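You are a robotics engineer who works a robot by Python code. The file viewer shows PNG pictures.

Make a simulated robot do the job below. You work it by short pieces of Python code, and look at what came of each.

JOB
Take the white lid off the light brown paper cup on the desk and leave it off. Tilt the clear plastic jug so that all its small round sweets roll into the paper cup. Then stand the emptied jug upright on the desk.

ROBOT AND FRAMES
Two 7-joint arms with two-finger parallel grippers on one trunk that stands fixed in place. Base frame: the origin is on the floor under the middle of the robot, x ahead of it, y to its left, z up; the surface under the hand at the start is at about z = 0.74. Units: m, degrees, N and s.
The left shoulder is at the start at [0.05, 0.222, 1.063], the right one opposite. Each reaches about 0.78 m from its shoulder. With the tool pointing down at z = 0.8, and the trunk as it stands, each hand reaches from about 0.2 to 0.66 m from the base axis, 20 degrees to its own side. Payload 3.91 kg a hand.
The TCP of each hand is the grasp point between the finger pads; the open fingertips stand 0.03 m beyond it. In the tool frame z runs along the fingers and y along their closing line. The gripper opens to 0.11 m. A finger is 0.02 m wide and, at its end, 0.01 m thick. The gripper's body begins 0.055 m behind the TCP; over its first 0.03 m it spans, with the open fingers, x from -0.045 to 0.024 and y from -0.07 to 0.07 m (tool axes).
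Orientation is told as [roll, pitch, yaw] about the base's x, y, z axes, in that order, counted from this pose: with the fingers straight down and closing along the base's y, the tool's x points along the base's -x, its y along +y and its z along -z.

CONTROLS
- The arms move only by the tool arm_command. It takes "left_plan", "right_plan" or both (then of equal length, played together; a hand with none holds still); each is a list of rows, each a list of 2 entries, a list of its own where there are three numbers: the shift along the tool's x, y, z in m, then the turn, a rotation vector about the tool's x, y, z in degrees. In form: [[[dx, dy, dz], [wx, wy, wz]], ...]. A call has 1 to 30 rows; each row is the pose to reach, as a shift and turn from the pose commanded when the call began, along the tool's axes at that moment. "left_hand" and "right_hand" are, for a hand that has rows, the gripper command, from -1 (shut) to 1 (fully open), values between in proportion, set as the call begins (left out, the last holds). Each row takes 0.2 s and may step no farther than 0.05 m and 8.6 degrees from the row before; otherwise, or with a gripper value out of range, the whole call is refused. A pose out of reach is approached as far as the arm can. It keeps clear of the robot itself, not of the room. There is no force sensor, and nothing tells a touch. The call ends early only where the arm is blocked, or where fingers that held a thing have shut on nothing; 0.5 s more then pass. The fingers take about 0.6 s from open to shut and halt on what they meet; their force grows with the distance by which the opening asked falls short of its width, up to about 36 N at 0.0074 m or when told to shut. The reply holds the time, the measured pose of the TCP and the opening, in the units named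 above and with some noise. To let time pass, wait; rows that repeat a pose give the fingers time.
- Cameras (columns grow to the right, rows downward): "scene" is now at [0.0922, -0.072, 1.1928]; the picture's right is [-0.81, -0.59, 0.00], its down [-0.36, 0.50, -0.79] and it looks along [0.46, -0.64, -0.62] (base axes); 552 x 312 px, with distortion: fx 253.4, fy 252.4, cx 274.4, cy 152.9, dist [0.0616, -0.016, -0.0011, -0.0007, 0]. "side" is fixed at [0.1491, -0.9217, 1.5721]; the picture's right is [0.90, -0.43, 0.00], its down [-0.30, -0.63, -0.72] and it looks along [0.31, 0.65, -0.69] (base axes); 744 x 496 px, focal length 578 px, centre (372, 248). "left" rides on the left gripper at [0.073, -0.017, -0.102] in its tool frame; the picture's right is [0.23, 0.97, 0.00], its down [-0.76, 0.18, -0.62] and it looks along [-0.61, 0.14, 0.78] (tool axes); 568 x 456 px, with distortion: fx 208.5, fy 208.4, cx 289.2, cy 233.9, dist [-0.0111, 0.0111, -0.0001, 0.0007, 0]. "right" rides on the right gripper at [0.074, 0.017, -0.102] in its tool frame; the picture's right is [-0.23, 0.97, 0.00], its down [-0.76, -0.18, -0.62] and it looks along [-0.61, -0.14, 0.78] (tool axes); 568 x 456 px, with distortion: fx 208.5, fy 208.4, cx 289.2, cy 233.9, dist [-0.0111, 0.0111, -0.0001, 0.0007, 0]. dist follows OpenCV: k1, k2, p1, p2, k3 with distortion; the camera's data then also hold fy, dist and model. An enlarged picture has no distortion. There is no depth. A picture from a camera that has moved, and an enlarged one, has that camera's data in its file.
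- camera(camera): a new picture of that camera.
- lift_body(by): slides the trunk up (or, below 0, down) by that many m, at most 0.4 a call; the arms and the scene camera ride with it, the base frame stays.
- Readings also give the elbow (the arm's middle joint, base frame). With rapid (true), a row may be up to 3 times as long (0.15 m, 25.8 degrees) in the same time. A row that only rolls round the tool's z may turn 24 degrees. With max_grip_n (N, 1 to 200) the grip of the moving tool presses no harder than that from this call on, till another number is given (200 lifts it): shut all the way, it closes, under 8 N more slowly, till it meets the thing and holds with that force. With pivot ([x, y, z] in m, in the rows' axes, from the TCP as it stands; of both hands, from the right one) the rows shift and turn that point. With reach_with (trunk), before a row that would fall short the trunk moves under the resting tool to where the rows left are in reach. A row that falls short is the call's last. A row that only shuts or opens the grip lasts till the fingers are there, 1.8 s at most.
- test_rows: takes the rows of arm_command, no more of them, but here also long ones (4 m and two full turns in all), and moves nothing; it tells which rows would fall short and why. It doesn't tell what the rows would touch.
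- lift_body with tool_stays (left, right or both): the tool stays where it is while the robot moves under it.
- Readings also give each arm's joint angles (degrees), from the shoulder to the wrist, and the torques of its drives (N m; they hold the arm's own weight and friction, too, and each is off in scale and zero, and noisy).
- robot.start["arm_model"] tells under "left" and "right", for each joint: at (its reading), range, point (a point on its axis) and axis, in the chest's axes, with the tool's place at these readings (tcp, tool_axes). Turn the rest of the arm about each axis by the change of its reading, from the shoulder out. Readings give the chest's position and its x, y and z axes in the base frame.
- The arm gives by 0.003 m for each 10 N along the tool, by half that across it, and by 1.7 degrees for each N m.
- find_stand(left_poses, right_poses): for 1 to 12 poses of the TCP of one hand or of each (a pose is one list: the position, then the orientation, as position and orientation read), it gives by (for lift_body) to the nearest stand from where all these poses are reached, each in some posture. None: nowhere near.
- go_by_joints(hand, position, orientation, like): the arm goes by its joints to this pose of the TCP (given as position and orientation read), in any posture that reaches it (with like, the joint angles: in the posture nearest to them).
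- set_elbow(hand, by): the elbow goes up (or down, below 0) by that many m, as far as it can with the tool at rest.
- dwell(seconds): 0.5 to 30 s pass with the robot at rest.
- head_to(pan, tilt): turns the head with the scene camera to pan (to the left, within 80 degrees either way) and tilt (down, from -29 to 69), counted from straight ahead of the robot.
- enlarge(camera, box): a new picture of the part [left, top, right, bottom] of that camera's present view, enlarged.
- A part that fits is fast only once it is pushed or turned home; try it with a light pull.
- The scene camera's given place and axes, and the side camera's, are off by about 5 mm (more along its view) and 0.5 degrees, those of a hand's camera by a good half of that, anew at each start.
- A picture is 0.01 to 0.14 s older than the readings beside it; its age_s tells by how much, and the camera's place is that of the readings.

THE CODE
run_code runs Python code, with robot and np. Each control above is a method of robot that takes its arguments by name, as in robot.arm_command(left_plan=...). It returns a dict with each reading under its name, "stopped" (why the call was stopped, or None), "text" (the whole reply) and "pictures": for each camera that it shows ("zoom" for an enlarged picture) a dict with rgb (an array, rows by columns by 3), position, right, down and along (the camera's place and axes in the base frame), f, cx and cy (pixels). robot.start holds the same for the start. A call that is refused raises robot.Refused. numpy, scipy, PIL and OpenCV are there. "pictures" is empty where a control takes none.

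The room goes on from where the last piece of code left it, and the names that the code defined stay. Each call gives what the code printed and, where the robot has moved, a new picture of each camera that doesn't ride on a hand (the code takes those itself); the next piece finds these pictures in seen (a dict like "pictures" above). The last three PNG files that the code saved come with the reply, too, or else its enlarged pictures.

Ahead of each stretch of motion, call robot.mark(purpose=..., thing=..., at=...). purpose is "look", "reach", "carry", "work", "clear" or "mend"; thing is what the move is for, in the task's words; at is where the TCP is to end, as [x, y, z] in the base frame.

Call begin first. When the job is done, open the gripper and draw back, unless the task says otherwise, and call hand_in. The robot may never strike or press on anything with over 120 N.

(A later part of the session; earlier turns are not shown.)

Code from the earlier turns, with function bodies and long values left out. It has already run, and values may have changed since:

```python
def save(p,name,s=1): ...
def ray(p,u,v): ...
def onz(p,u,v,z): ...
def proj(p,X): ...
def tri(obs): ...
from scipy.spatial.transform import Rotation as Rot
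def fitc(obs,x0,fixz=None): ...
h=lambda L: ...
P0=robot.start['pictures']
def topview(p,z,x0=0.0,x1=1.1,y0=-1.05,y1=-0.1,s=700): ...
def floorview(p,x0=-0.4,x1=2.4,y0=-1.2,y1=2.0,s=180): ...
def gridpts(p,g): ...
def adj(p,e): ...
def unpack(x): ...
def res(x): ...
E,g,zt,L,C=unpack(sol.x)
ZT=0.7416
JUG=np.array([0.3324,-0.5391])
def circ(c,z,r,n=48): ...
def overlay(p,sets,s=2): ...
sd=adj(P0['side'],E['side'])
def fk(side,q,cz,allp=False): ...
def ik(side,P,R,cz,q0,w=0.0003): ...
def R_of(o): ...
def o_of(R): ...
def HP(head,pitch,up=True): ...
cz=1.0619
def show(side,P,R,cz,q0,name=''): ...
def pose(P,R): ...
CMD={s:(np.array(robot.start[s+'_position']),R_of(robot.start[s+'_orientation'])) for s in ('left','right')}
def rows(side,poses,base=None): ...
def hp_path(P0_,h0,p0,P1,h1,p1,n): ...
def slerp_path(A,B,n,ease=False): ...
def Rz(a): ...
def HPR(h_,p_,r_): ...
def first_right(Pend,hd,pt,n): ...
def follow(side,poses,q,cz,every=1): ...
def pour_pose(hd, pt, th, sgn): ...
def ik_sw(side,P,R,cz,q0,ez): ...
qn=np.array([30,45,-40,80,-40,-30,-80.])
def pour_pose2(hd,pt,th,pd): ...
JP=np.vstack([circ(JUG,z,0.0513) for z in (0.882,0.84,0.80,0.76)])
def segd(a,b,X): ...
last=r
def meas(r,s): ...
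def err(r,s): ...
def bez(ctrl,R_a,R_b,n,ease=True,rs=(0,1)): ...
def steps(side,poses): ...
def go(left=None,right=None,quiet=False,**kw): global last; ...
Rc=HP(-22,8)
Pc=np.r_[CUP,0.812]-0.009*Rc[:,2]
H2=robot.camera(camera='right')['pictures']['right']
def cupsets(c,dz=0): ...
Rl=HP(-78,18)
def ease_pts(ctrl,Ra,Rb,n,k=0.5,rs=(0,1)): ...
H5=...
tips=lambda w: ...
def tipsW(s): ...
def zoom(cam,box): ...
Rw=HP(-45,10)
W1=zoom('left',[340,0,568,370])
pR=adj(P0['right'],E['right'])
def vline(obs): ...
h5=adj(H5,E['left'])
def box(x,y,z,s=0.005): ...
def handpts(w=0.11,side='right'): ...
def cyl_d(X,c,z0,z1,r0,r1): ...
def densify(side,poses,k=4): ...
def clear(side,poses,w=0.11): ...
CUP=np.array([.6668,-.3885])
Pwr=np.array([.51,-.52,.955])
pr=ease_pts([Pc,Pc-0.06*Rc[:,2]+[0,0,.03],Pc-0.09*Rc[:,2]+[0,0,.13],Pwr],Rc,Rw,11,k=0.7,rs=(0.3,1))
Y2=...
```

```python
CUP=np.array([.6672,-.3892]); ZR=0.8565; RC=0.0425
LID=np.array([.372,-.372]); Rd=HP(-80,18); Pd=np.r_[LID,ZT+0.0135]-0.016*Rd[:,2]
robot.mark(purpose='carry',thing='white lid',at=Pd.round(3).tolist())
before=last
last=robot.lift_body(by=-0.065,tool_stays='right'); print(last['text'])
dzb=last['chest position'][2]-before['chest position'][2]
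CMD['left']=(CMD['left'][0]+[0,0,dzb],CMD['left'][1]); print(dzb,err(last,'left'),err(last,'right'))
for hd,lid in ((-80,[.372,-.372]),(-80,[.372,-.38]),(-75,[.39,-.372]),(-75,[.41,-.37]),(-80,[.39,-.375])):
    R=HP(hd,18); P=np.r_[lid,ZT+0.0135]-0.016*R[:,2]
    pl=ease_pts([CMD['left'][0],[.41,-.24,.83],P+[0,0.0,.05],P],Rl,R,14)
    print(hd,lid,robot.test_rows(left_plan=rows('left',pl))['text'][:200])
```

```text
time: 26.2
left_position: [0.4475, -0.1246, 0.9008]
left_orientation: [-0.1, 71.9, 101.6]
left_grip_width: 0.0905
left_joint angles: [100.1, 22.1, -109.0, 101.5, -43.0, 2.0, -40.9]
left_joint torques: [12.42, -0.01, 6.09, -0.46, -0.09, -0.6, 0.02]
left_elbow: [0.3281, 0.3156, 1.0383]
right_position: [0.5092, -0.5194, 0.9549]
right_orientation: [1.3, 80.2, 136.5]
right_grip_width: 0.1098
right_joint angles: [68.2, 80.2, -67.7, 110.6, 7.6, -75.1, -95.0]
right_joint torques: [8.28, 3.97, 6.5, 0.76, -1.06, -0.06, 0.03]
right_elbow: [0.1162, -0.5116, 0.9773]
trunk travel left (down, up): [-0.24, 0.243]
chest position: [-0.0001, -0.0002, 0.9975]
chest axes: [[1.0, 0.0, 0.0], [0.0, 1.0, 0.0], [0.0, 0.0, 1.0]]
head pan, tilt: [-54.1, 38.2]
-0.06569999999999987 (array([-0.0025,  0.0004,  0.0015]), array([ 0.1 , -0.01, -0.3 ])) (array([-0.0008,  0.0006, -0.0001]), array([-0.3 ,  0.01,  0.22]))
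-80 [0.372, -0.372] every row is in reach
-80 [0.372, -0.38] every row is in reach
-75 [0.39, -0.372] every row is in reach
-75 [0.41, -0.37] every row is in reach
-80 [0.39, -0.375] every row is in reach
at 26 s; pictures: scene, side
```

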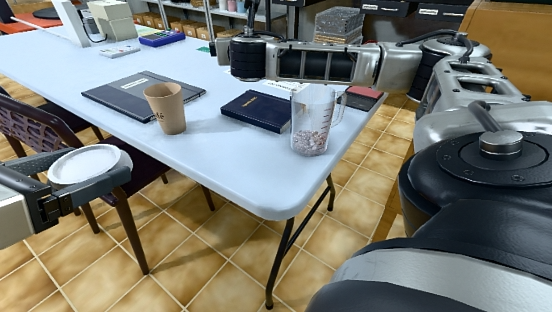

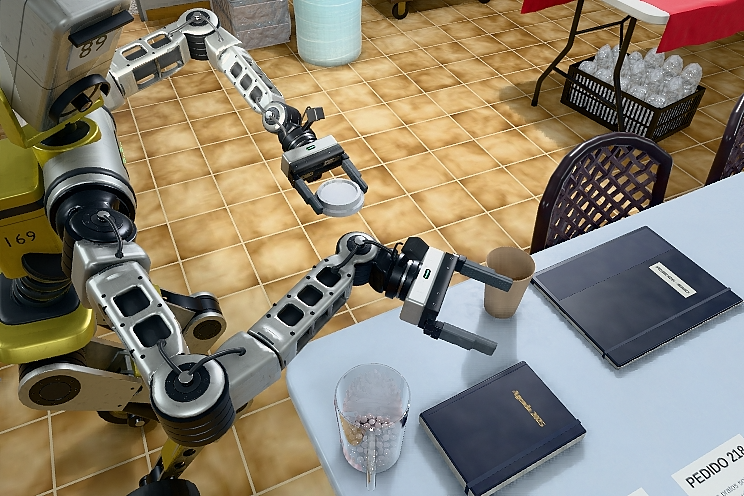

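```python
LID=np.array([.39,-.374]); Rd=HP(-78,18); Pd=np.r_[LID,ZT+0.0135+0.001]-0.016*Rd[:,2]
pl=ease_pts([CMD['left'][0],[.42,-.23,.83],Pd+[0,0.0,.055],Pd],Rl,Rd,14,k=0.95)
print(steps('left',pl),[round(p[0][2]-Pd[2],4) for p in pl[-5:]])
t=robot.test_rows(left_plan=rows('left',pl))['text']; print(t)
if t.startswith('every'):
    robot.mark(purpose='carry',thing='white lid',at=Pd.round(3).tolist())
    go(left=pl)
    c=proj(sd,np.r_[LID,ZT])[0]
    Y1=zoom('side',[c[0]-70,c[1]-70,c[0]+70,c[1]+40]);Y3=zoom('scene',[150,100,320,210]);Y2=adj(robot.camera(camera='left')['pictures']['left'],E['left'])
    S=[circ(LID,ZT,.0468),tipsW('left')]
    for Y,n in ((Y1,'a'),(Y2,'b'),(Y3,'c')): save(overlay(Y,S),n+'.png')
```

```text
(np.float64(0.0392), np.float64(0.0)) [np.float64(0.0328), np.float64(0.0181), np.float64(0.0071), np.float64(0.0014), np.float64(0.0)]
every row is in reach
left t 29.2 [0.3842, -0.3589, 0.7626] err [-0.0026  0.0002  0.0016] [0.1  0.02 0.1 ] w 0.0905 q [74.0, -23.6, -110.0, 57.9, -12.1, -6.9, -81.3] elb [0.306, 0.0859, 0.917] tq [10.6, -3.87, 5.01, 0.94, -0.23, -0.1, 0.06] cz 0.9973
at 29 s; pictures: scene, side, a.png, b.png, c.png
```

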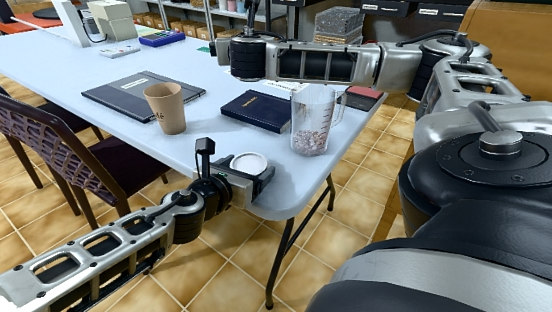

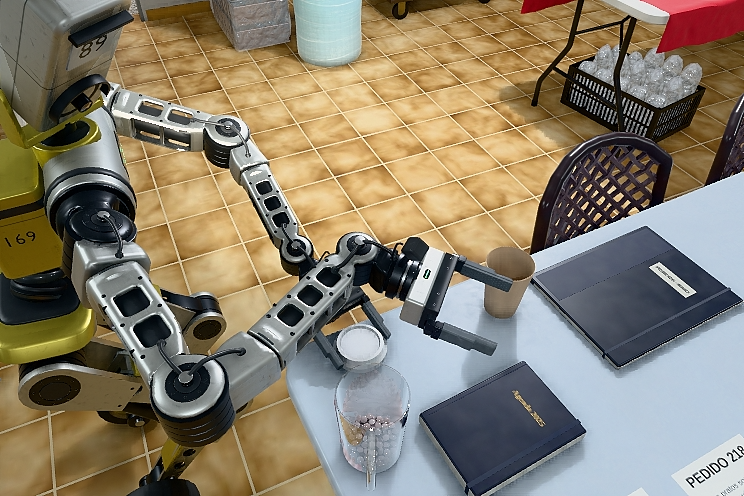

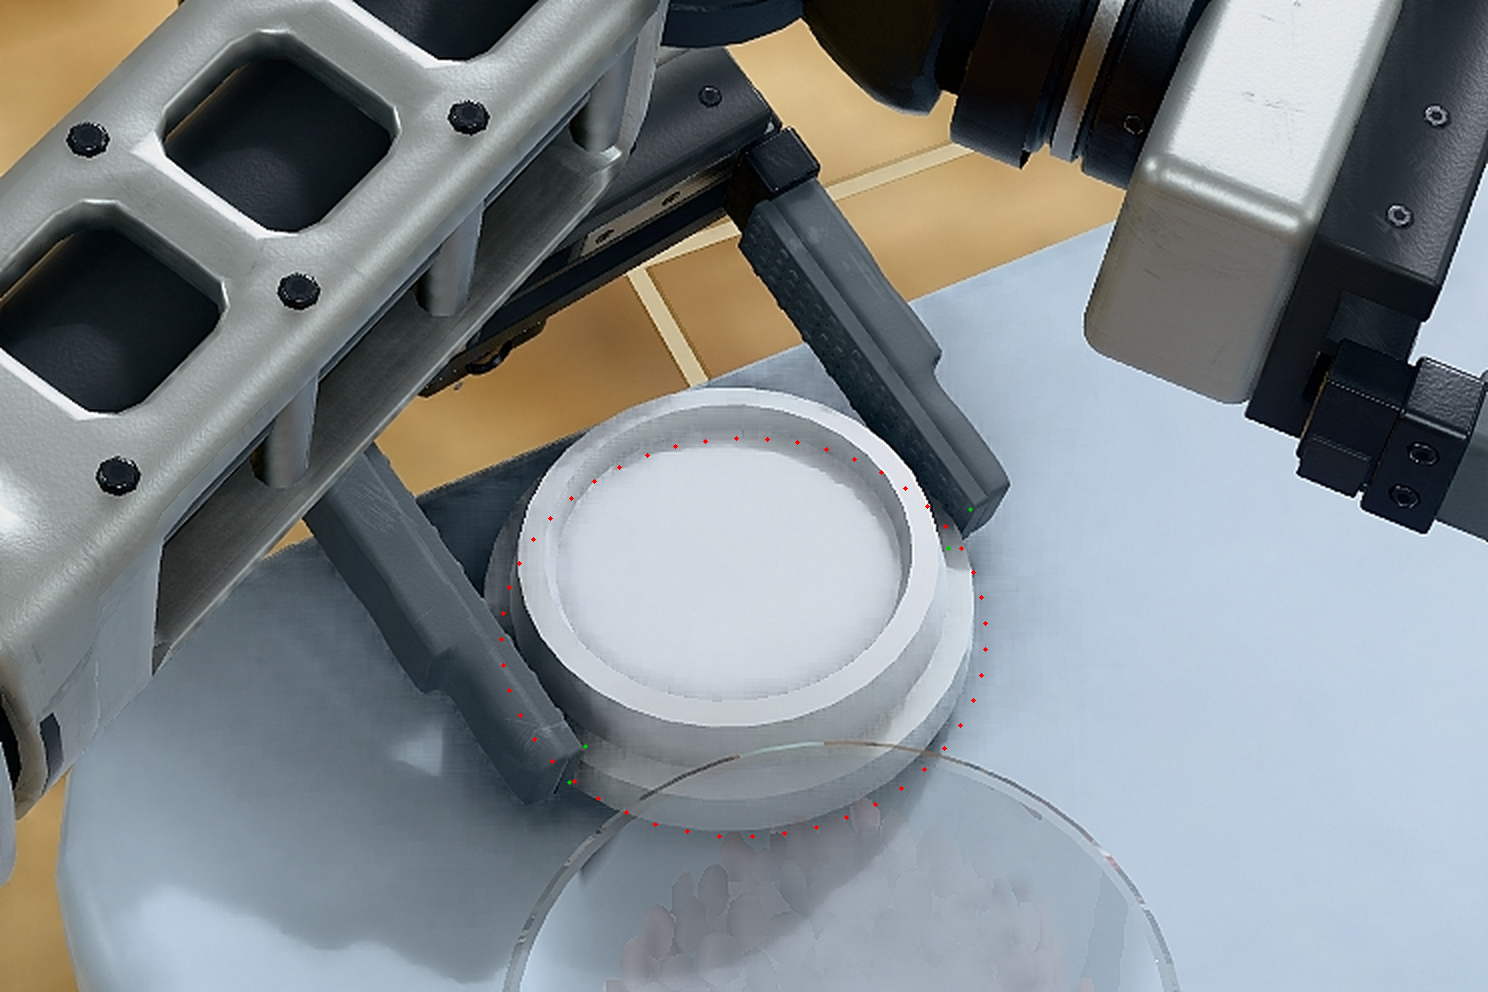

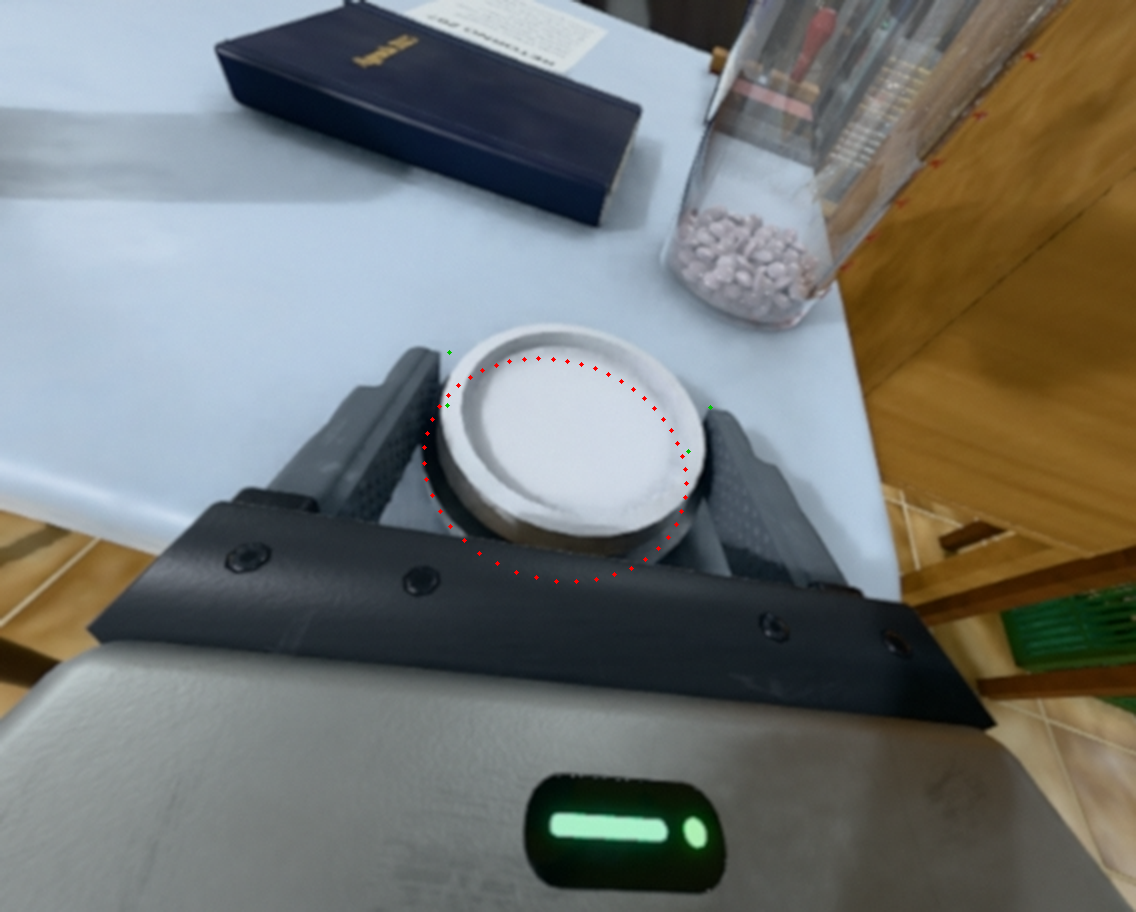

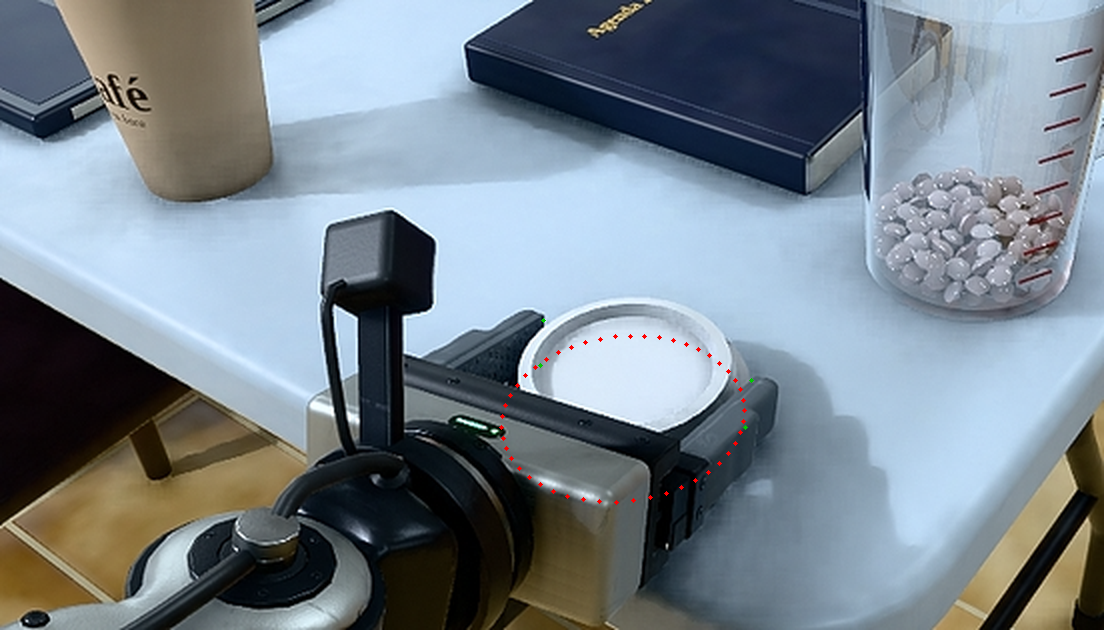

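```python
Pd2=Pd+[0,0,-0.0022]
go(left=[(Pd2,Rd)])
Ppark=np.array([.39,0.0,.87]); Rpark=HP(-62,14)
robot.mark(purpose='clear',thing='white lid',at=Ppark.tolist())
go(left=[CMD['left']],left_hand=1)
pl=ease_pts([Pd2,Pd2+[-.006,.03,.04],Pd2+[-.01,.12,.08],Ppark],Rd,Rpark,14,k=0.7,rs=(0.25,1))
print(steps('left',pl))
t=robot.test_rows(left_plan=rows('left',pl))['text']; print(t)
if t.startswith('every'):
    go(left=pl)
    Rj=HP(-74,10); Pj=np.r_[JUG,0.824]-0.008*Rj[:,2]
    robot.mark(purpose='reach',thing='clear plastic jug',at=Pj.round(3).tolist())
    before=last
    last=robot.lift_body(by=0.10,tool_stays='right'); print(last['text'])
    dzb=last['chest position'][2]-before['chest position'][2]
    CMD['left']=(CMD['left'][0]+[0,0,dzb],CMD['left'][1]); print(dzb,err(last,'left'),err(last,'right'))
```

```text
left t 29.8 [0.3863, -0.3605, 0.759] err [-0.0005 -0.0014  0.0002] [0.09 0.05 0.  ] w 0.0905 q [73.4, -23.6, -109.9, 57.5, -12.6, -6.7, -81.4] elb [0.3037, 0.0833, 0.9189] tq [10.4, -3.83, 5.12, 0.71, -0.26, -0.04, -0.04] cz 0.9973
left t 30.3 [0.3845, -0.3589, 0.7594] err [-0.0023  0.0002  0.0006] [0.09 0.05 0.  ] w 0.1098 q [73.4, -23.5, -109.8, 57.5, -12.7, -6.5, -81.4] elb [0.3005, 0.0886, 0.9148] tq [10.67, -3.12, 4.75, 1.0, -0.15, -0.11, 0.0] cz 0.9973
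(np.float64(0.0459), np.float64(2.64))
every row is in reach
left t 33.5 [0.3888, 0.001, 0.8718] err [-0.0012  0.001   0.0018] [ 0.26 -0.06 -0.02] w 0.1098 q [94.7, 49.2, -113.9, 133.0, -15.5, -22.2, -80.3] elb [0.2577, 0.4352, 1.0059] tq [9.62, -0.85, 4.79, 1.53, -0.4, -0.15, -0.03] cz 0.9973
time: 35.7
left_position: [0.3888, 0.0007, 0.9716]
left_orientation: [-0.6, 75.8, 117.4]
left_grip_width: 0.1098
left_joint angles: [94.9, 49.0, -113.9, 132.9, -15.3, -22.3, -80.3]
left_joint torques: [9.66, -0.98, 4.96, 1.63, -0.38, -0.12, -0.01]
left_elbow: [0.2591, 0.4347, 1.1047]
right_position: [0.5093, -0.5202, 0.9534]
right_orientation: [1.5, 80.2, 136.6]
right_grip_width: 0.1098
right_joint angles: [58.6, 77.4, -75.2, 106.5, -4.7, -72.7, -79.3]
right_joint torques: [8.97, 5.52, 6.42, 1.44, -0.93, -0.36, 0.0]
right_elbow: [0.1265, -0.507, 1.0591]
trunk travel left (down, up): [-0.34, 0.143]
chest position: [-0.0005, -0.0006, 1.0961]
chest axes: [[1.0, 0.0, 0.0], [0.0, 1.0, 0.0], [0.0, 0.0, 1.0]]
head pan, tilt: [-54.1, 38.2]
0.09880000000000011 (array([-0.0012,  0.0007,  0.0028]), array([ 0.25, -0.04, -0.02])) (array([-0.0007, -0.0002, -0.0016]), array([-0.32,  0.04,  0.12]))
at 36 s; pictures: scene, side
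```

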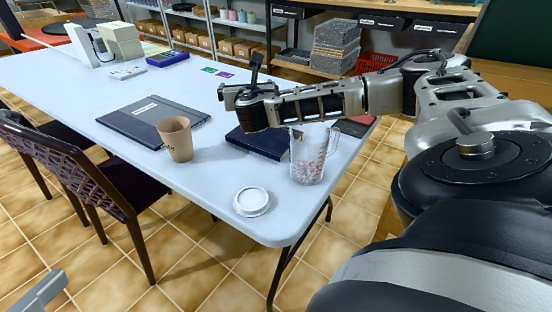

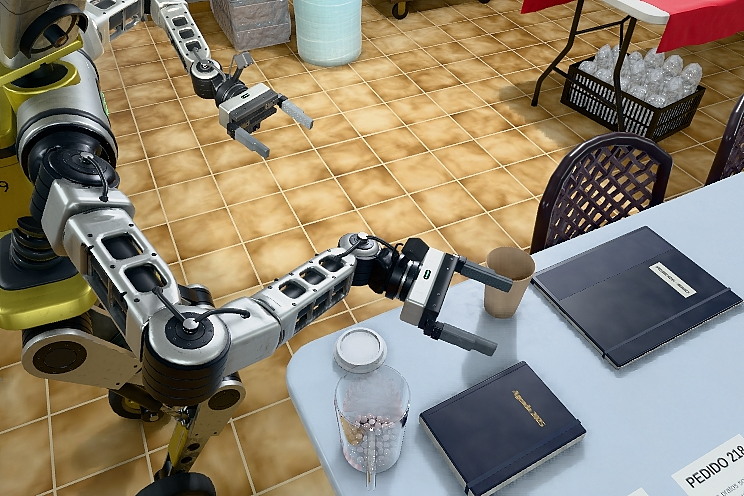

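```python
CMD['right']=(CMD['right'][0]+[0,0,-0.0008],CMD['right'][1])
Rj=HP(-74,10); Pj=np.r_[JUG,0.818]-0.008*Rj[:,2]
Pjpre=Pj-0.065*Rj[:,2]+[0,0,0.035]
pr=ease_pts([CMD['right'][0],[.40,-.46,.95],Pjpre-0.03*Rj[:,2]+[0,0,.05],Pjpre],Rw,Rj,13,k=0.7,rs=(0,0.85))
print(steps('right',pr),clear('right',pr))
q=np.array(last['right_joint angles']); cz=last['chest position'][2]
for p,r in pr:
    q,e,a=ik('right',p,r,cz,q); pts=fk('right',q,cz,True)[2]; print(q.round(0),round(segd(pts[3],pts[5],JP),3),pts[3].round(2))
t=robot.test_rows(right_plan=rows('right',pr+[(Pj,Rj)]))['text']; print(t)
if t.startswith('every') and clear('right',pr)[1]>0.012:
    go(right=pr)
    def jugsets(c): return [circ(c,.882,.0513),circ(c,ZT,.0456)]
    J1=adj(robot.camera(camera='right')['pictures']['right'],E['right']); J2=zoom('right',[170,60,400,290])
    save(overlay(J1,jugsets(JUG)+[tipsW('right')]),'a.png');save(overlay(J2,jugsets(JUG)+[tipsW('right')]),'b.png')
```

```text
(np.float64(0.0326), np.float64(4.44)) [0.1253 0.0132 0.8308]
[ 58.  77. -75. 108.  -4. -75. -79.] 0.143 [ 0.12 -0.51  1.06]
[ 58.  78. -75. 110.  -4. -78. -78.] 0.146 [ 0.12 -0.51  1.06]
[ 58.  78. -76. 112.  -4. -82. -78.] 0.151 [ 0.12 -0.51  1.06]
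[ 57.  78. -76. 116.  -4. -88. -77.] 0.158 [ 0.12 -0.51  1.06]
[ 56.  78. -76. 120.  -4. -96. -75.] 0.167 [ 0.12 -0.51  1.05]
[  54.   78.  -77.  125.   -5. -105.  -72.] 0.175 [ 0.12 -0.51  1.05]
[  52.   77.  -78.  128.   -5. -113.  -69.] 0.181 [ 0.12 -0.51  1.05]
[   2.   62.  -24.  131.  -25. -115.  -89.] 0.182 [ 0.07 -0.48  0.95]
[  -6.   54.  -17.  131.  -34. -115.  -94.] 0.194 [ 0.05 -0.46  0.92]
[ -10.   53.  -16.  131.  -37. -115.  -92.] 0.199 [ 0.04 -0.46  0.91]
[ -12.   53.  -16.  129.  -37. -113.  -89.] 0.199 [ 0.03 -0.46  0.91]
[ -13.   53.  -16.  128.  -37. -112.  -87.] 0.197 [ 0.03 -0.46  0.91]
[ -14.   52.  -16.  127.  -37. -111.  -86.] 0.195 [ 0.02 -0.45  0.91]
every row is in reach
right t 39.4 [0.3116, -0.4691, 0.8642] err [-0.001   0.0009 -0.0015] [-0.17 -0.12  0.19] w 0.1098 q [-16.7, 44.6, -9.7, 126.9, -43.2, -105.8, -92.7] elb [0.007, -0.4308, 0.885] tq [3.32, 5.78, 3.56, 4.15, -1.07, -0.02, 0.01] cz 1.0972
at 39 s; pictures: scene, side, a.png, b.png
```

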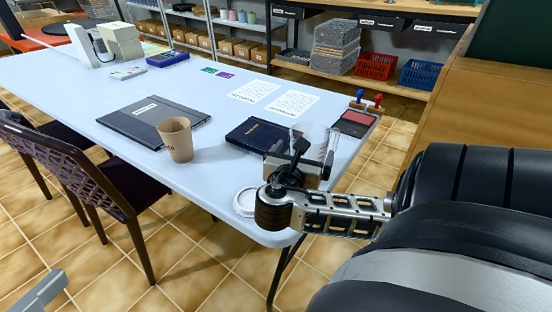

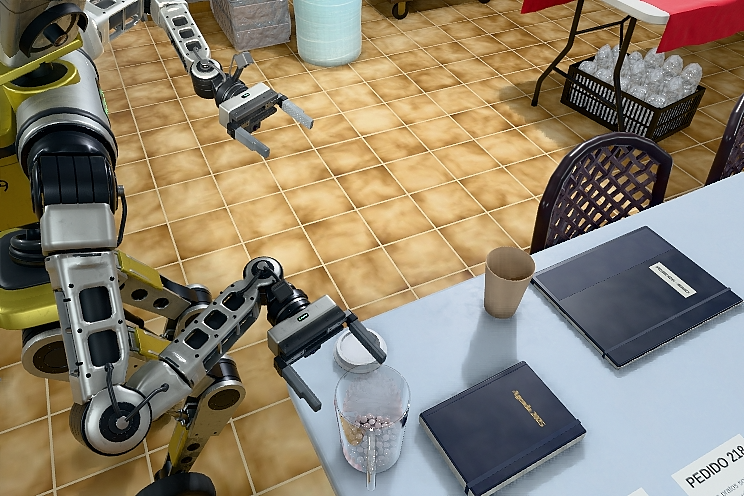

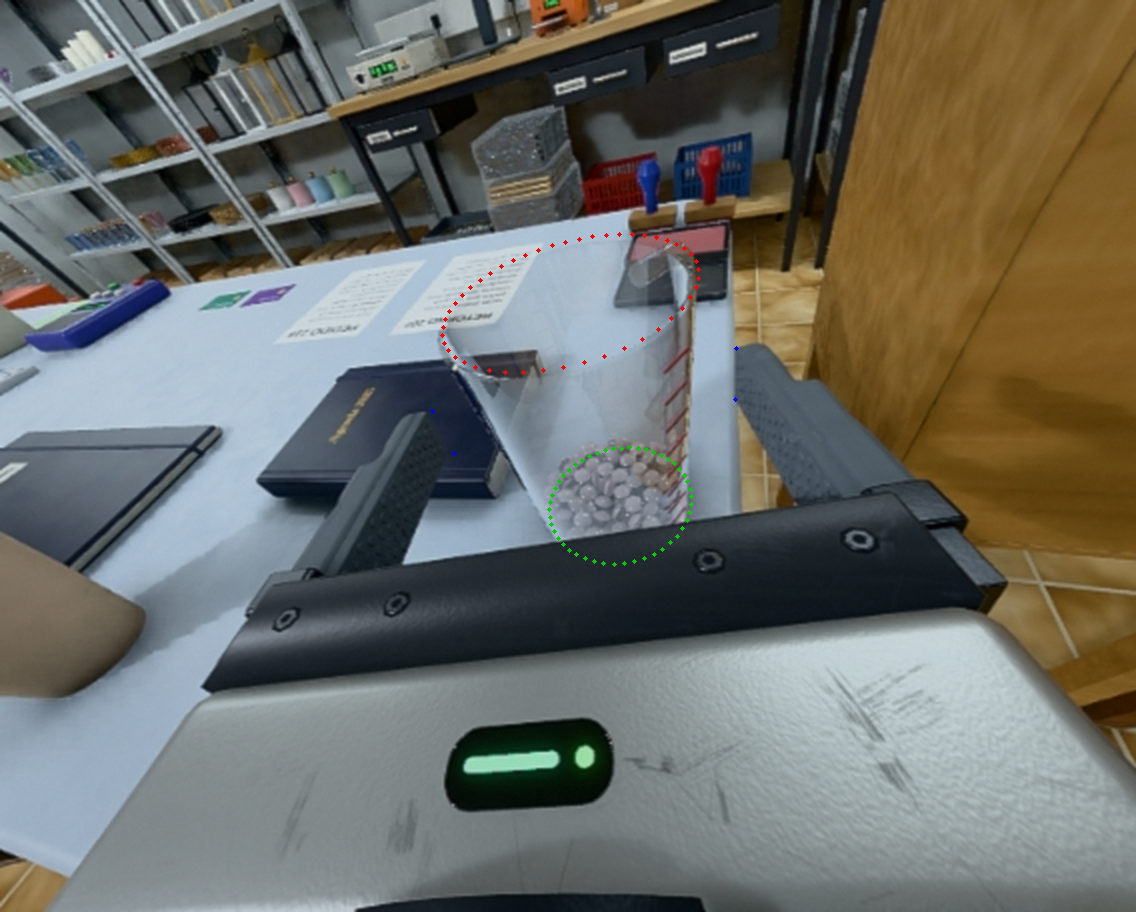

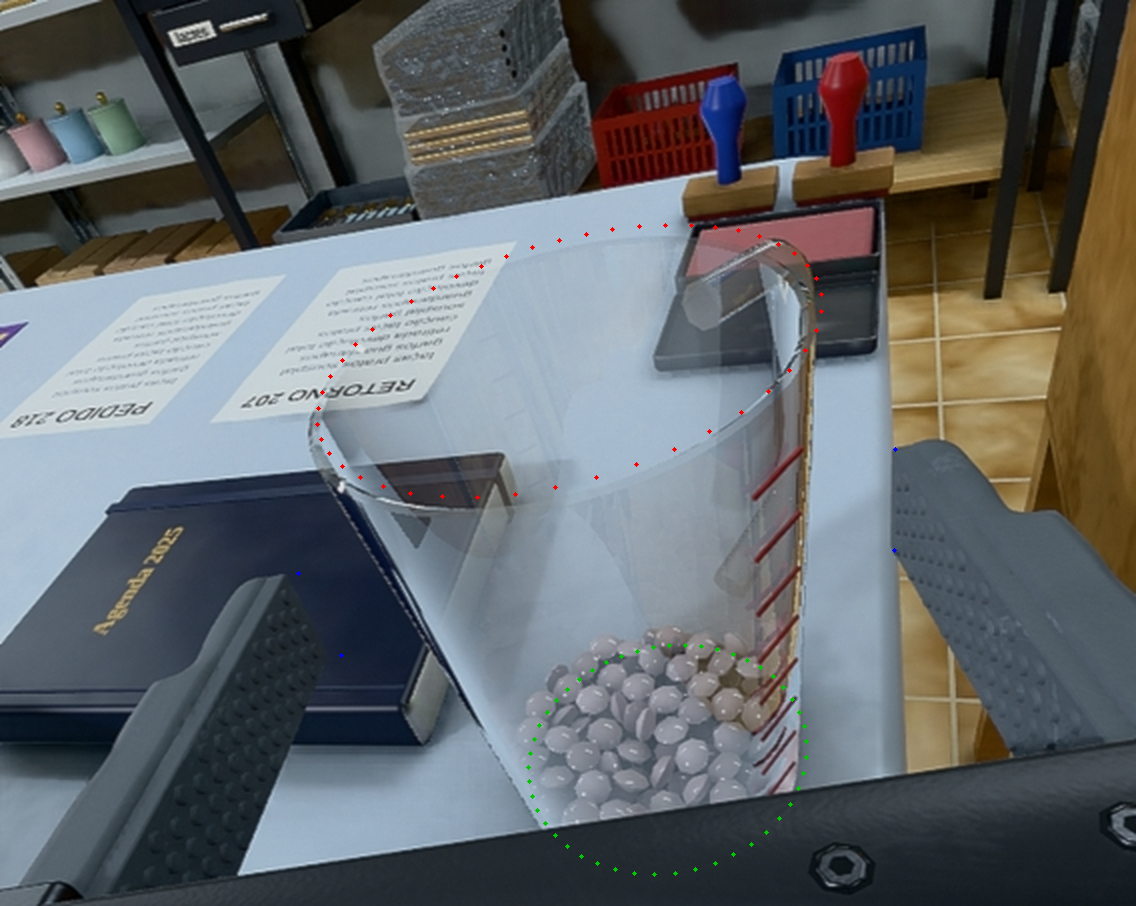

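```python
Pj=np.r_[JUG+[0.001,0.0003],0.819]-0.008*Rj[:,2]
pr=ease_pts([Pjpre,Pj-0.04*Rj[:,2]+[0,0,.003],Pj],Rj,Rj,7,k=0.7)
print(clear('right',pr))
go(right=pr)
J3=zoom('side',[305,350,445,496])
go(right=[CMD['right']],right_hand=-1,max_grip_n=26)
Pj_meas,Rj_meas=meas(last,'right')
J4=zoom('side',[305,350,445,496])
J5=adj(robot.camera(camera='right')['pictures']['right'],E['right'])
J6=zoom('scene',[255,105,365,200])
for Y,n in ((J4,'a'),(J5,'b'),(J6,'c')): save(overlay(Y,jugsets(JUG)+[tipsW('right')]),n+'.png')
```

```text
[0.2471 0.0047 0.7855]
right t 41.1 [0.3321, -0.5307, 0.8208] err [0.0009 0.0005 0.0004] [-0.17 -0.12  0.19] w 0.1098 q [-17.8, 43.4, -3.6, 112.4, -40.7, -90.9, -86.5] elb [0.0023, -0.4284, 0.884] tq [4.02, 7.48, 4.17, 4.43, -0.98, -0.11, 0.01] cz 1.0972
right t 41.8 [0.3321, -0.5309, 0.8208] err [0.0009 0.0003 0.0004] [-0.25 -0.23  0.19] w 0.0961 q [-17.8, 43.4, -3.5, 112.4, -40.7, -90.9, -86.4] elb [0.0041, -0.4241, 0.8883] tq [3.44, 6.68, 4.2, 4.48, -1.09, -0.11, -0.03] cz 1.0972
at 42 s; pictures: scene, side, a.png, b.png, c.png
```

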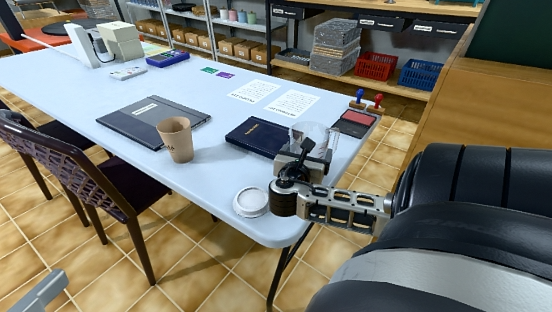

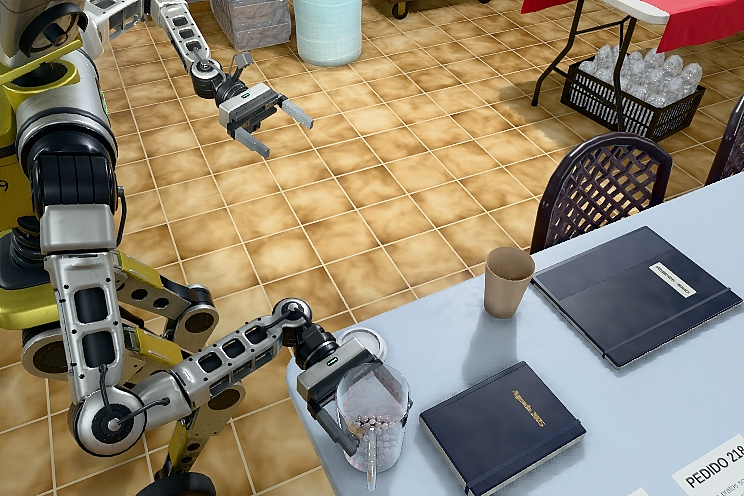

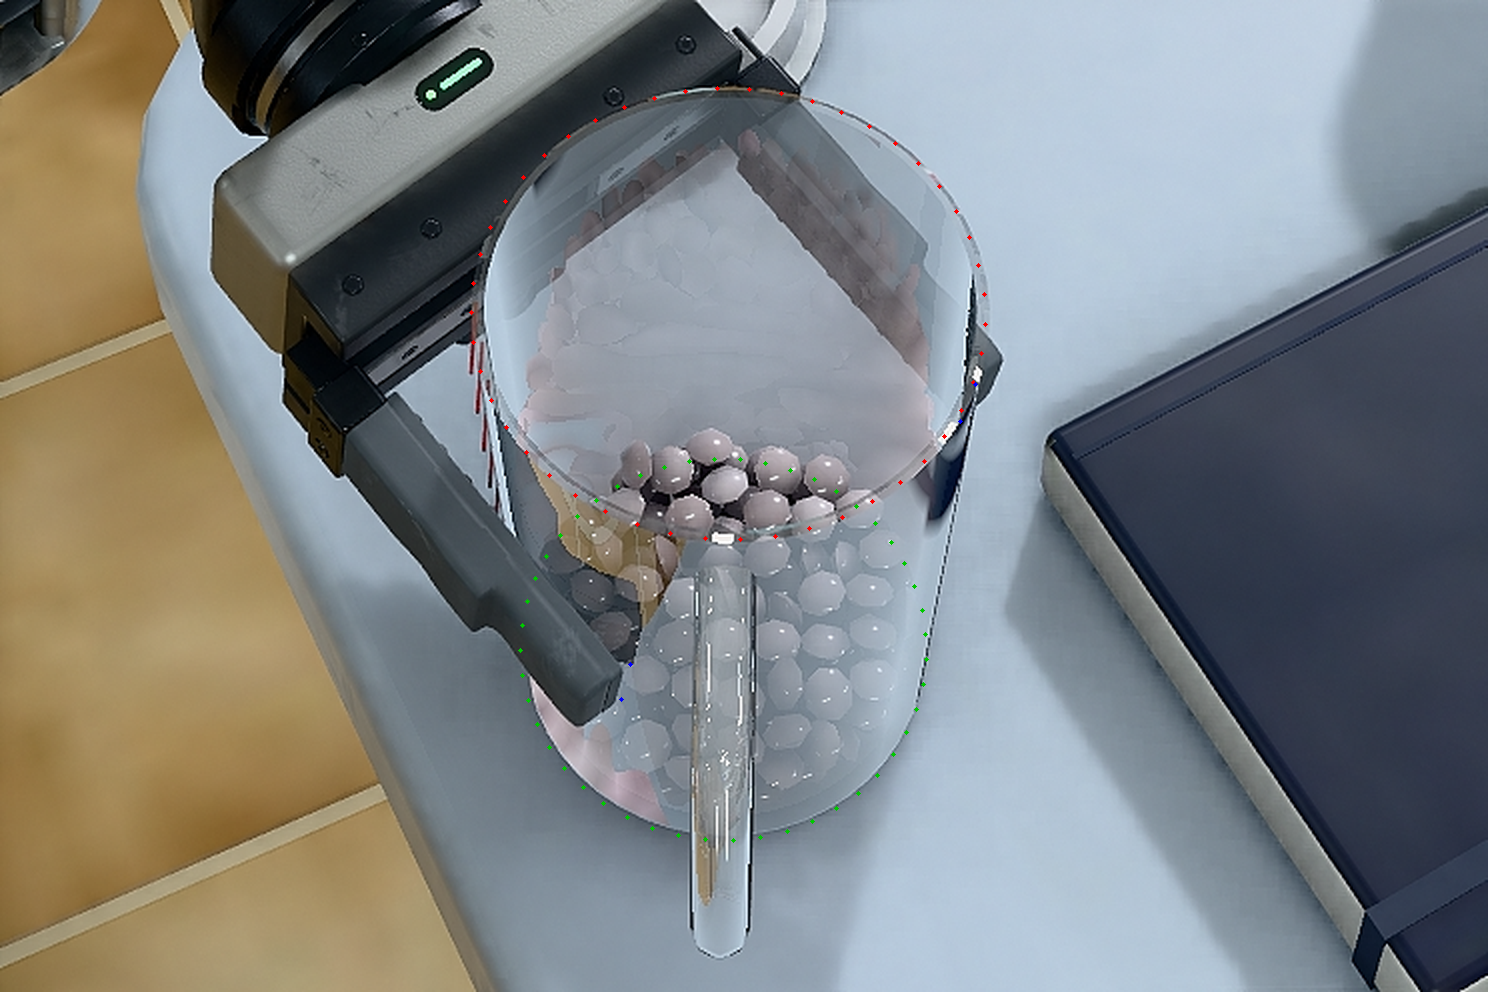

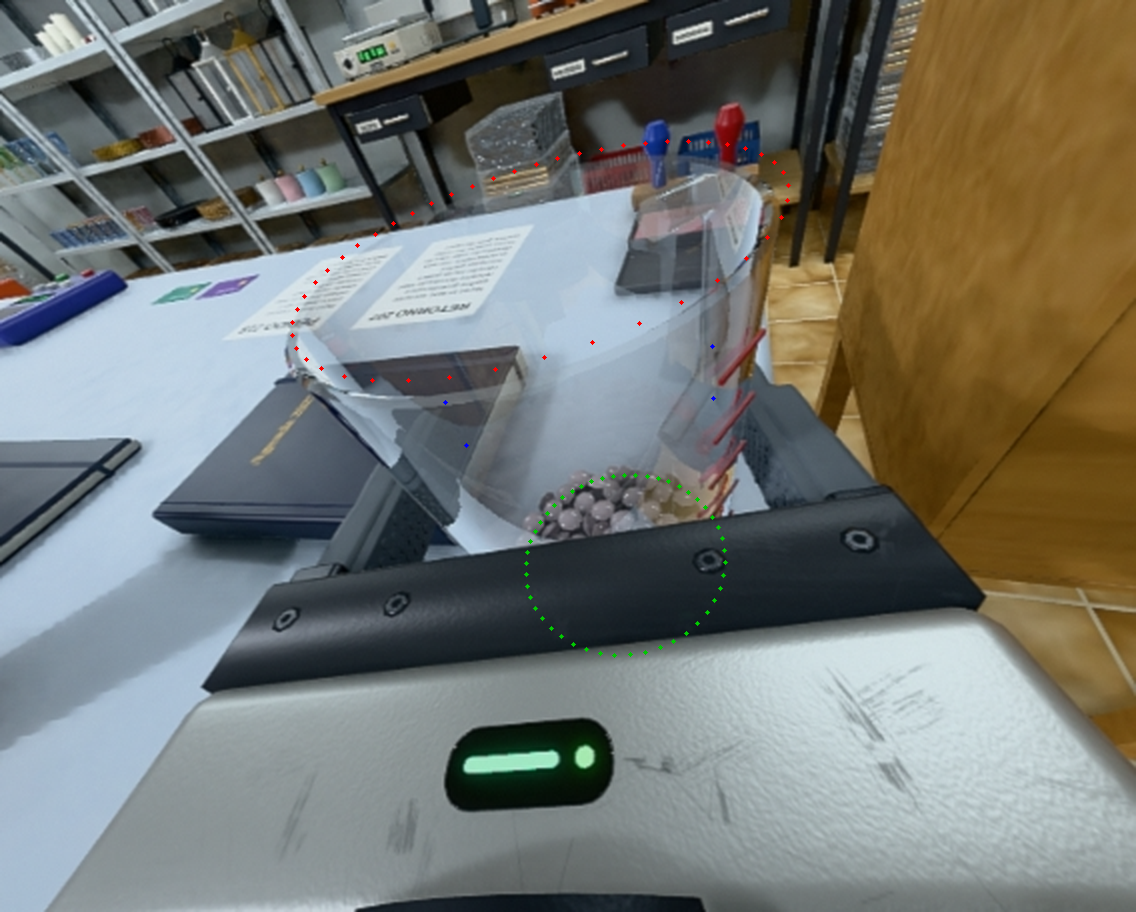

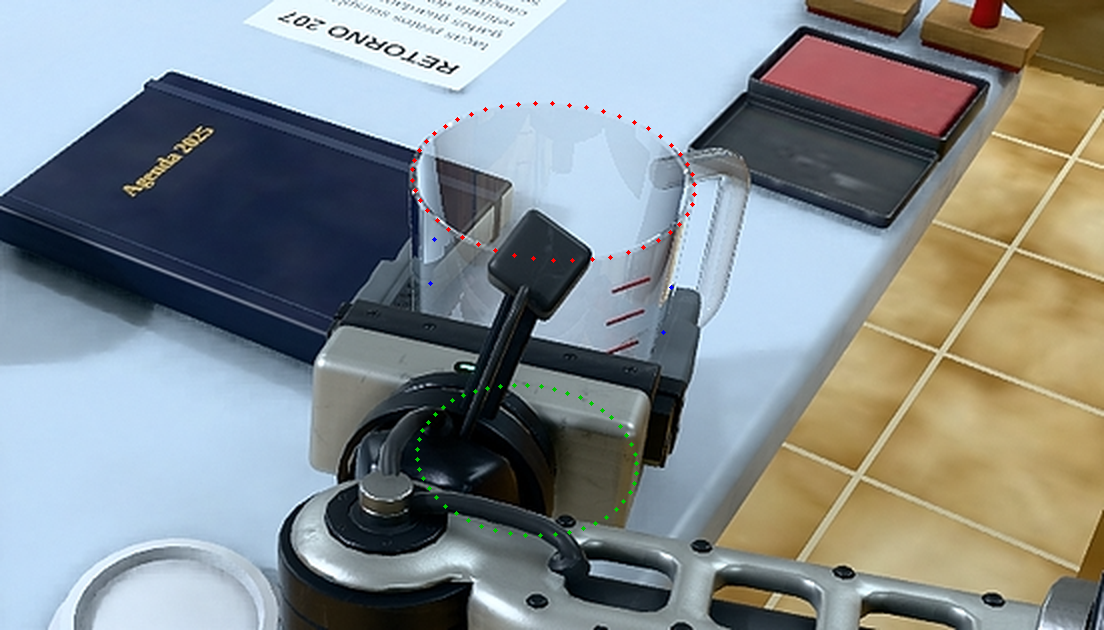

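```python
h2=adj(H2,E['right'])
print('chair post',vline([(sd,540,215),(h2,230/2,400/2)]),vline([(sd,545,190),(h2,150/2,350/2)]))
JO=Rj_meas.T@(np.r_[JUG+[.0008,.0003],.8815]-Pj_meas); JR=Rj_meas.T@Rz(-74)   # jug frame in tool: x forward, z up, origin rim centre
RJ=0.0513
ha=np.radians(-42); hl=np.array([[.05,-.016],[.082,-.019],[.092,-.033],[.088,-.088],[.067,-.101],[.047,-.101]])
HL=np.vstack([np.linspace(a,b,12) for a,b in zip(hl,hl[1:])]); HL=np.c_[HL[:,0]*np.cos(ha),HL[:,0]*np.sin(ha),HL[:,1]]
def jug_of(p,r): return p+r@JO, r@JR
def tool_of(o,Rg): r=Rg@JR.T; return o-r@JO,r
def jug_gap(p,r):
    o,Rg=jug_of(p,r); X=np.vstack([circ(CUP,ZR,RC,180),circ(CUP,ZR,RC-.0013,180),circ(CUP,ZR-.02,RC-.002,60)]); Y=(X-o)@Rg
    zc=np.clip(Y[:,2],-.14,0); dr=np.hypot(Y[:,0],Y[:,1])-(RJ+zc*.0057/.14); dz=np.abs(Y[:,2]-zc)
    d1=np.where(dz>0,np.where((dr<0)&(Y[:,2]<-.14),dz,np.hypot(dr,dz)),dr).min()
    d2=np.linalg.norm(Y[:,None]-HL[None],axis=2).min()-.007
    d3=cyl_d(p+HP96@r.T,CUP,ZT,ZR,.03,RC)
    return np.array([d1,d2,d3])
HP96=handpts(0.097)
HD=-32; PD=-95
DD=np.array([np.cos(np.radians(HD+PD)),np.sin(np.radians(HD+PD)),0]); AX=np.cross([0,0,1],DD)
def pourp(th,back,hgt):
    Rt=Rot.from_rotvec(AX*np.radians(th)).as_matrix()
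    lip=np.r_[CUP,ZR+hgt]-back*DD
    return tool_of(lip-Rt@(RJ*DD),Rt@Rz(HD))
def minh(th,back,m=0.005):
    for hgt in np.arange(0.10,-0.02,-0.0005):
        if jug_gap(*pourp(th,back,hgt)).min()<m: return hgt+0.0005
    return hgt
for th in (45,55,65,75,85,95,105,115,125):
    o=[]
    for back in (0.03,0.02,0.015):
        hh=minh(th,back); o.append((round(hh,4),jug_gap(*pourp(th,back,hh)).round(3).tolist()))
    print(th,o,pourp(th,.015,hh)[0])
```

```text
chair post [ 0.9149 -0.1893] [ 0.9317 -0.1678]
45 [(np.float64(0.0185), [0.005, 0.027, 0.017]), (np.float64(0.046), [0.019, 0.038, 0.005]), (np.float64(0.051), [0.019, 0.039, 0.005])] [ 0.7177 -0.3089  0.9012]
55 [(np.float64(0.014), [0.005, 0.026, 0.024]), (np.float64(0.0205), [0.005, 0.024, 0.013]), (np.float64(0.024), [0.005, 0.025, 0.008])] [ 0.7176 -0.309   0.8881]
65 [(np.float64(0.011), [0.005, 0.026, 0.03]), (np.float64(0.015), [0.005, 0.023, 0.019]), (np.float64(0.017), [0.005, 0.022, 0.014])] [ 0.7161 -0.311   0.8947]
75 [(np.float64(0.008), [0.005, 0.025, 0.034]), (np.float64(0.0105), [0.005, 0.022, 0.024]), (np.float64(0.0115), [0.005, 0.02, 0.019])] [ 0.7132 -0.3149  0.9023]
85 [(np.float64(0.006), [0.005, 0.025, 0.036]), (np.float64(0.0065), [0.005, 0.021, 0.027]), (np.float64(0.0065), [0.005, 0.019, 0.022])] [ 0.709  -0.3205  0.9092]
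95 [(np.float64(0.004), [0.005, 0.024, 0.036]), (np.float64(0.0025), [0.005, 0.019, 0.028]), (np.float64(0.002), [0.005, 0.017, 0.023])] [ 0.7035 -0.3277  0.9153]
105 [(np.float64(0.002), [0.005, 0.023, 0.037]), (np.float64(-0.001), [0.005, 0.017, 0.028]), (np.float64(-0.0025), [0.005, 0.014, 0.023])] [ 0.6971 -0.3363  0.9197]
115 [(np.float64(-0.0), [0.005, 0.021, 0.036]), (np.float64(-0.005), [0.005, 0.014, 0.027]), (np.float64(-0.0075), [0.005, 0.01, 0.022])] [ 0.6898 -0.346   0.9215]
125 [(np.float64(-0.002), [0.005, 0.019, 0.036]), (np.float64(-0.008), [0.005, 0.011, 0.027]), (np.float64(-0.0095), [0.005, 0.009, 0.022])] [ 0.6819 -0.3564  0.9242]
at 42 s; pictures: none, as the robot has not moved
```

```python
TH0=55; Pend,Rend=pourp(TH0,0.02,0.028)
def sm(x): x=np.clip(x,0,1); return x*x*(3-2*x)
def carry(n,Pa,Pend,th0,ctrl=None,k=0.8):
    dense=bez(ctrl or [Pa,Pa+[0,0,.12],[.50,-.34,.96],Pend+[-.02,.05,.05],Pend],np.eye(3),np.eye(3),600,ease=False)
    t=np.arange(1,n+1)/n; u=t-k*np.sin(2*np.pi*t)/(2*np.pi); out=[]
    Rg0=Rj@JR; e0=Rot.from_matrix(Rz(-74).T@Rg0).as_rotvec()
    for x,tt in zip(u,t):
        Rg=Rot.from_rotvec(AX*np.radians(th0*sm((tt-0.45)/0.55))).as_matrix()@Rz(-74+(HD+74)*sm((tt-0.1)/0.6))@Rot.from_rotvec(e0*(1-x)).as_matrix()
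        out.append((dense[max(0,int(round(x*600))-1)][0],Rg@JR.T))
    return out
pr=carry(24,Pj,Pend,TH0)
print(steps('right',pr))
G=np.array([jug_gap(*p) for p in densify('right',pr,2)]); print(G.min(0),G.argmin(0))
for p in pr: print(p[0].round(3),jug_gap(*p).round(3))
tail=[pourp(th,.015,hh) for th,hh in ((75,.012),(95,.003),(110,-.004),(125,-.008))]
print(robot.test_rows(right_plan=rows('right',pr+tail))['text'])
```

```text
(np.float64(0.0399), np.float64(6.24))
[0.0033 0.0096 0.0121] [30 34 42]
[ 0.331 -0.531  0.825] [0.274 0.357 0.253]
[ 0.332 -0.531  0.831] [0.274 0.357 0.252]
[ 0.333 -0.529  0.839] [0.273 0.356 0.25 ]
[ 0.336 -0.527  0.85 ] [0.269 0.351 0.248]
[ 0.341 -0.521  0.863] [0.262 0.341 0.243]
[ 0.35  -0.511  0.878] [0.25  0.325 0.234]
[ 0.364 -0.497  0.892] [0.232 0.303 0.217]
[ 0.383 -0.479  0.905] [0.208 0.275 0.196]
[ 0.406 -0.459  0.916] [0.18  0.243 0.169]
[ 0.433 -0.436  0.925] [0.148 0.206 0.142]
[ 0.462 -0.412  0.932] [0.115 0.168 0.117]
[ 0.494 -0.389  0.936] [0.079 0.128 0.098]
[ 0.527 -0.366  0.938] [0.046 0.088 0.089]
[ 0.559 -0.346  0.939] [0.019 0.051 0.087]
[ 0.591 -0.328  0.937] [0.005 0.025 0.065]
[ 0.62  -0.313  0.934] [0.006 0.022 0.046]
[ 0.647 -0.302  0.929] [0.015 0.012 0.035]
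[ 0.669 -0.296  0.924] [0.025 0.011 0.025]
[ 0.688 -0.293  0.917] [0.03  0.023 0.02 ]
[ 0.702 -0.293  0.911] [0.03  0.03  0.017]
[ 0.711 -0.295  0.904] [0.026 0.033 0.013]
[ 0.716 -0.299  0.899] [0.02  0.033 0.013]
[ 0.719 -0.302  0.895] [0.015 0.031 0.013]
[ 0.721 -0.305  0.892] [0.011 0.029 0.013]
every row is in reach
at 42 s; pictures: scene, side
```

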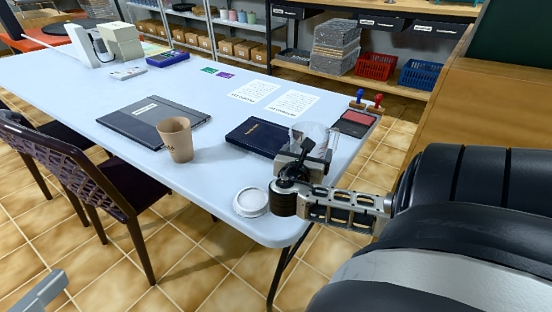

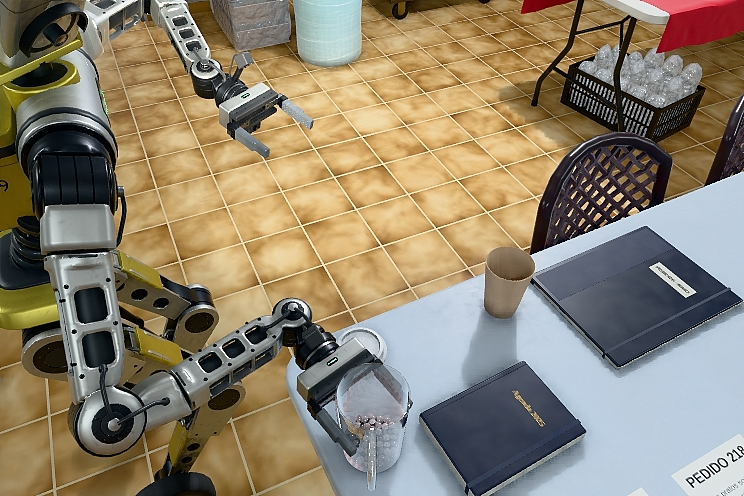

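```python
Pend,Rend=pourp(TH0,0.022,0.031)
CTRL=[Pj,Pj+[0,0,.13],[.50,-.34,.99],Pend+[-.02,.05,.08],Pend]
pr=carry(24,Pj,Pend,TH0,CTRL)
G=np.array([jug_gap(*p) for p in densify('right',pr,2)]); print(steps('right',pr),G.min(0),G.argmin(0),G[:40].min(0))
t=robot.test_rows(right_plan=rows('right',pr+tail))['text']; print(t)
if t.startswith('every') and G.min()>0.012 and G[:40].min()>0.022:
    robot.mark(purpose='carry',thing='clear plastic jug',at=Pend.round(3).tolist())
    go(right=pr)
    def jugmodel(p,r):
        o,Rg=jug_of(p,r); return [o+circ([0,0],0,RJ)@Rg.T,o+circ([0,0],-.14,.0456)@Rg.T]
    def look(ov=True):
        global K1,K2,K3
        K1=zoom('side',[420,150,600,330]);K2=adj(robot.camera(camera='right')['pictures']['right'],E['right']);K3=zoom('scene',[95,70,215,175])
        S=jugmodel(*meas(last,'right'))+[circ(CUP,ZR,RC)] if ov else []
        for Y,n in ((K1,'a'),(K2,'b'),(K3,'c')): save(overlay(Y,S),n+'.png')
    look()
```

```text
(np.float64(0.0417), np.float64(6.24)) [0.0151 0.0291 0.0142] [47 34 47] [0.0167 0.0291 0.0253]
every row is in reach
at 42 s; pictures: scene, side
```

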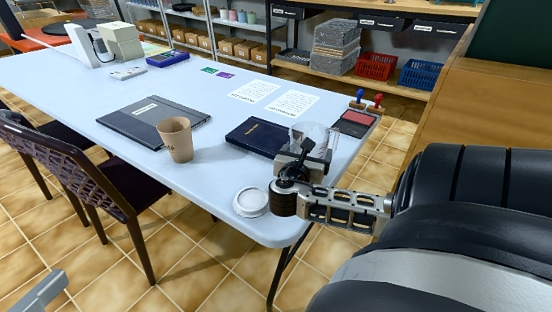

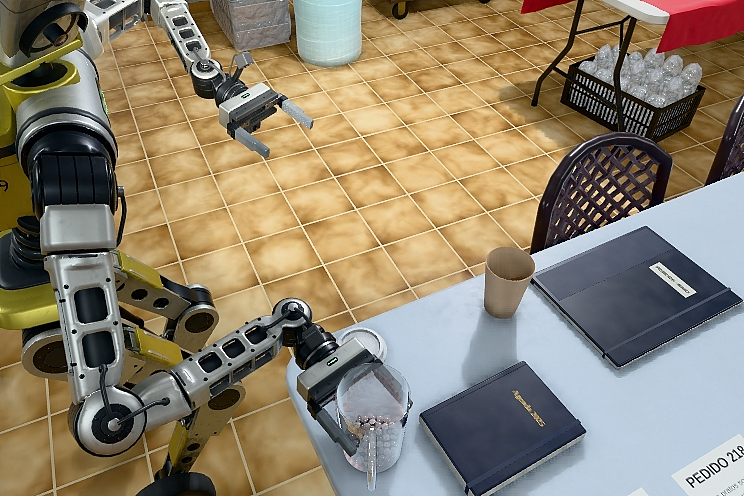

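```python
CTRL=[Pj,Pj+[0,0,.13],[.495,-.33,1.0],Pend+[-.025,.06,.085],Pend]
pr=carry(24,Pj,Pend,TH0,CTRL); CARRY=pr
G=np.array([jug_gap(*p) for p in densify('right',pr,2)]); print(steps('right',pr),G.min(0),G.argmin(0),G[:40].min(0))
t=robot.test_rows(right_plan=rows('right',pr+tail))['text']; print(t)
def jugmodel(p,r):
    o,Rg=jug_of(p,r); return [o+circ([0,0],0,RJ)@Rg.T,o+circ([0,0],-.14,.0456)@Rg.T]
def look(ov=True):
    global K1,K2,K3
    K1=zoom('side',[420,150,600,330]);K2=adj(robot.camera(camera='right')['pictures']['right'],E['right']);K3=zoom('scene',[95,70,215,175])
    S=jugmodel(*meas(last,'right'))+[circ(CUP,ZR,RC)] if ov else []
    for Y,n in ((K1,'a'),(K2,'b'),(K3,'c')): save(overlay(Y,S),n+'.png')
if t.startswith('every') and G.min()>0.012 and G[:40].min()>0.022:
    robot.mark(purpose='carry',thing='clear plastic jug',at=Pend.round(3).tolist())
    go(right=pr)
    look()
```

```text
(np.float64(0.0425), np.float64(6.24)) [0.0151 0.0322 0.0142] [47 35 47] [0.0249 0.0322 0.0269]
every row is in reach
right t 47.0 [0.7228, -0.3033, 0.8952] err [0.0009 0.0001 0.0001] [0.1  0.1  0.14] w 0.0961 q [44.0, 11.4, -23.9, 54.8, -58.6, -38.4, -43.0] elb [0.268, -0.2742, 0.9] tq [16.69, 0.69, 2.08, 6.87, -0.81, 0.09, 0.02] cz 1.0972
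at 48 s; pictures: scene, side, a.png, b.png, c.png
```

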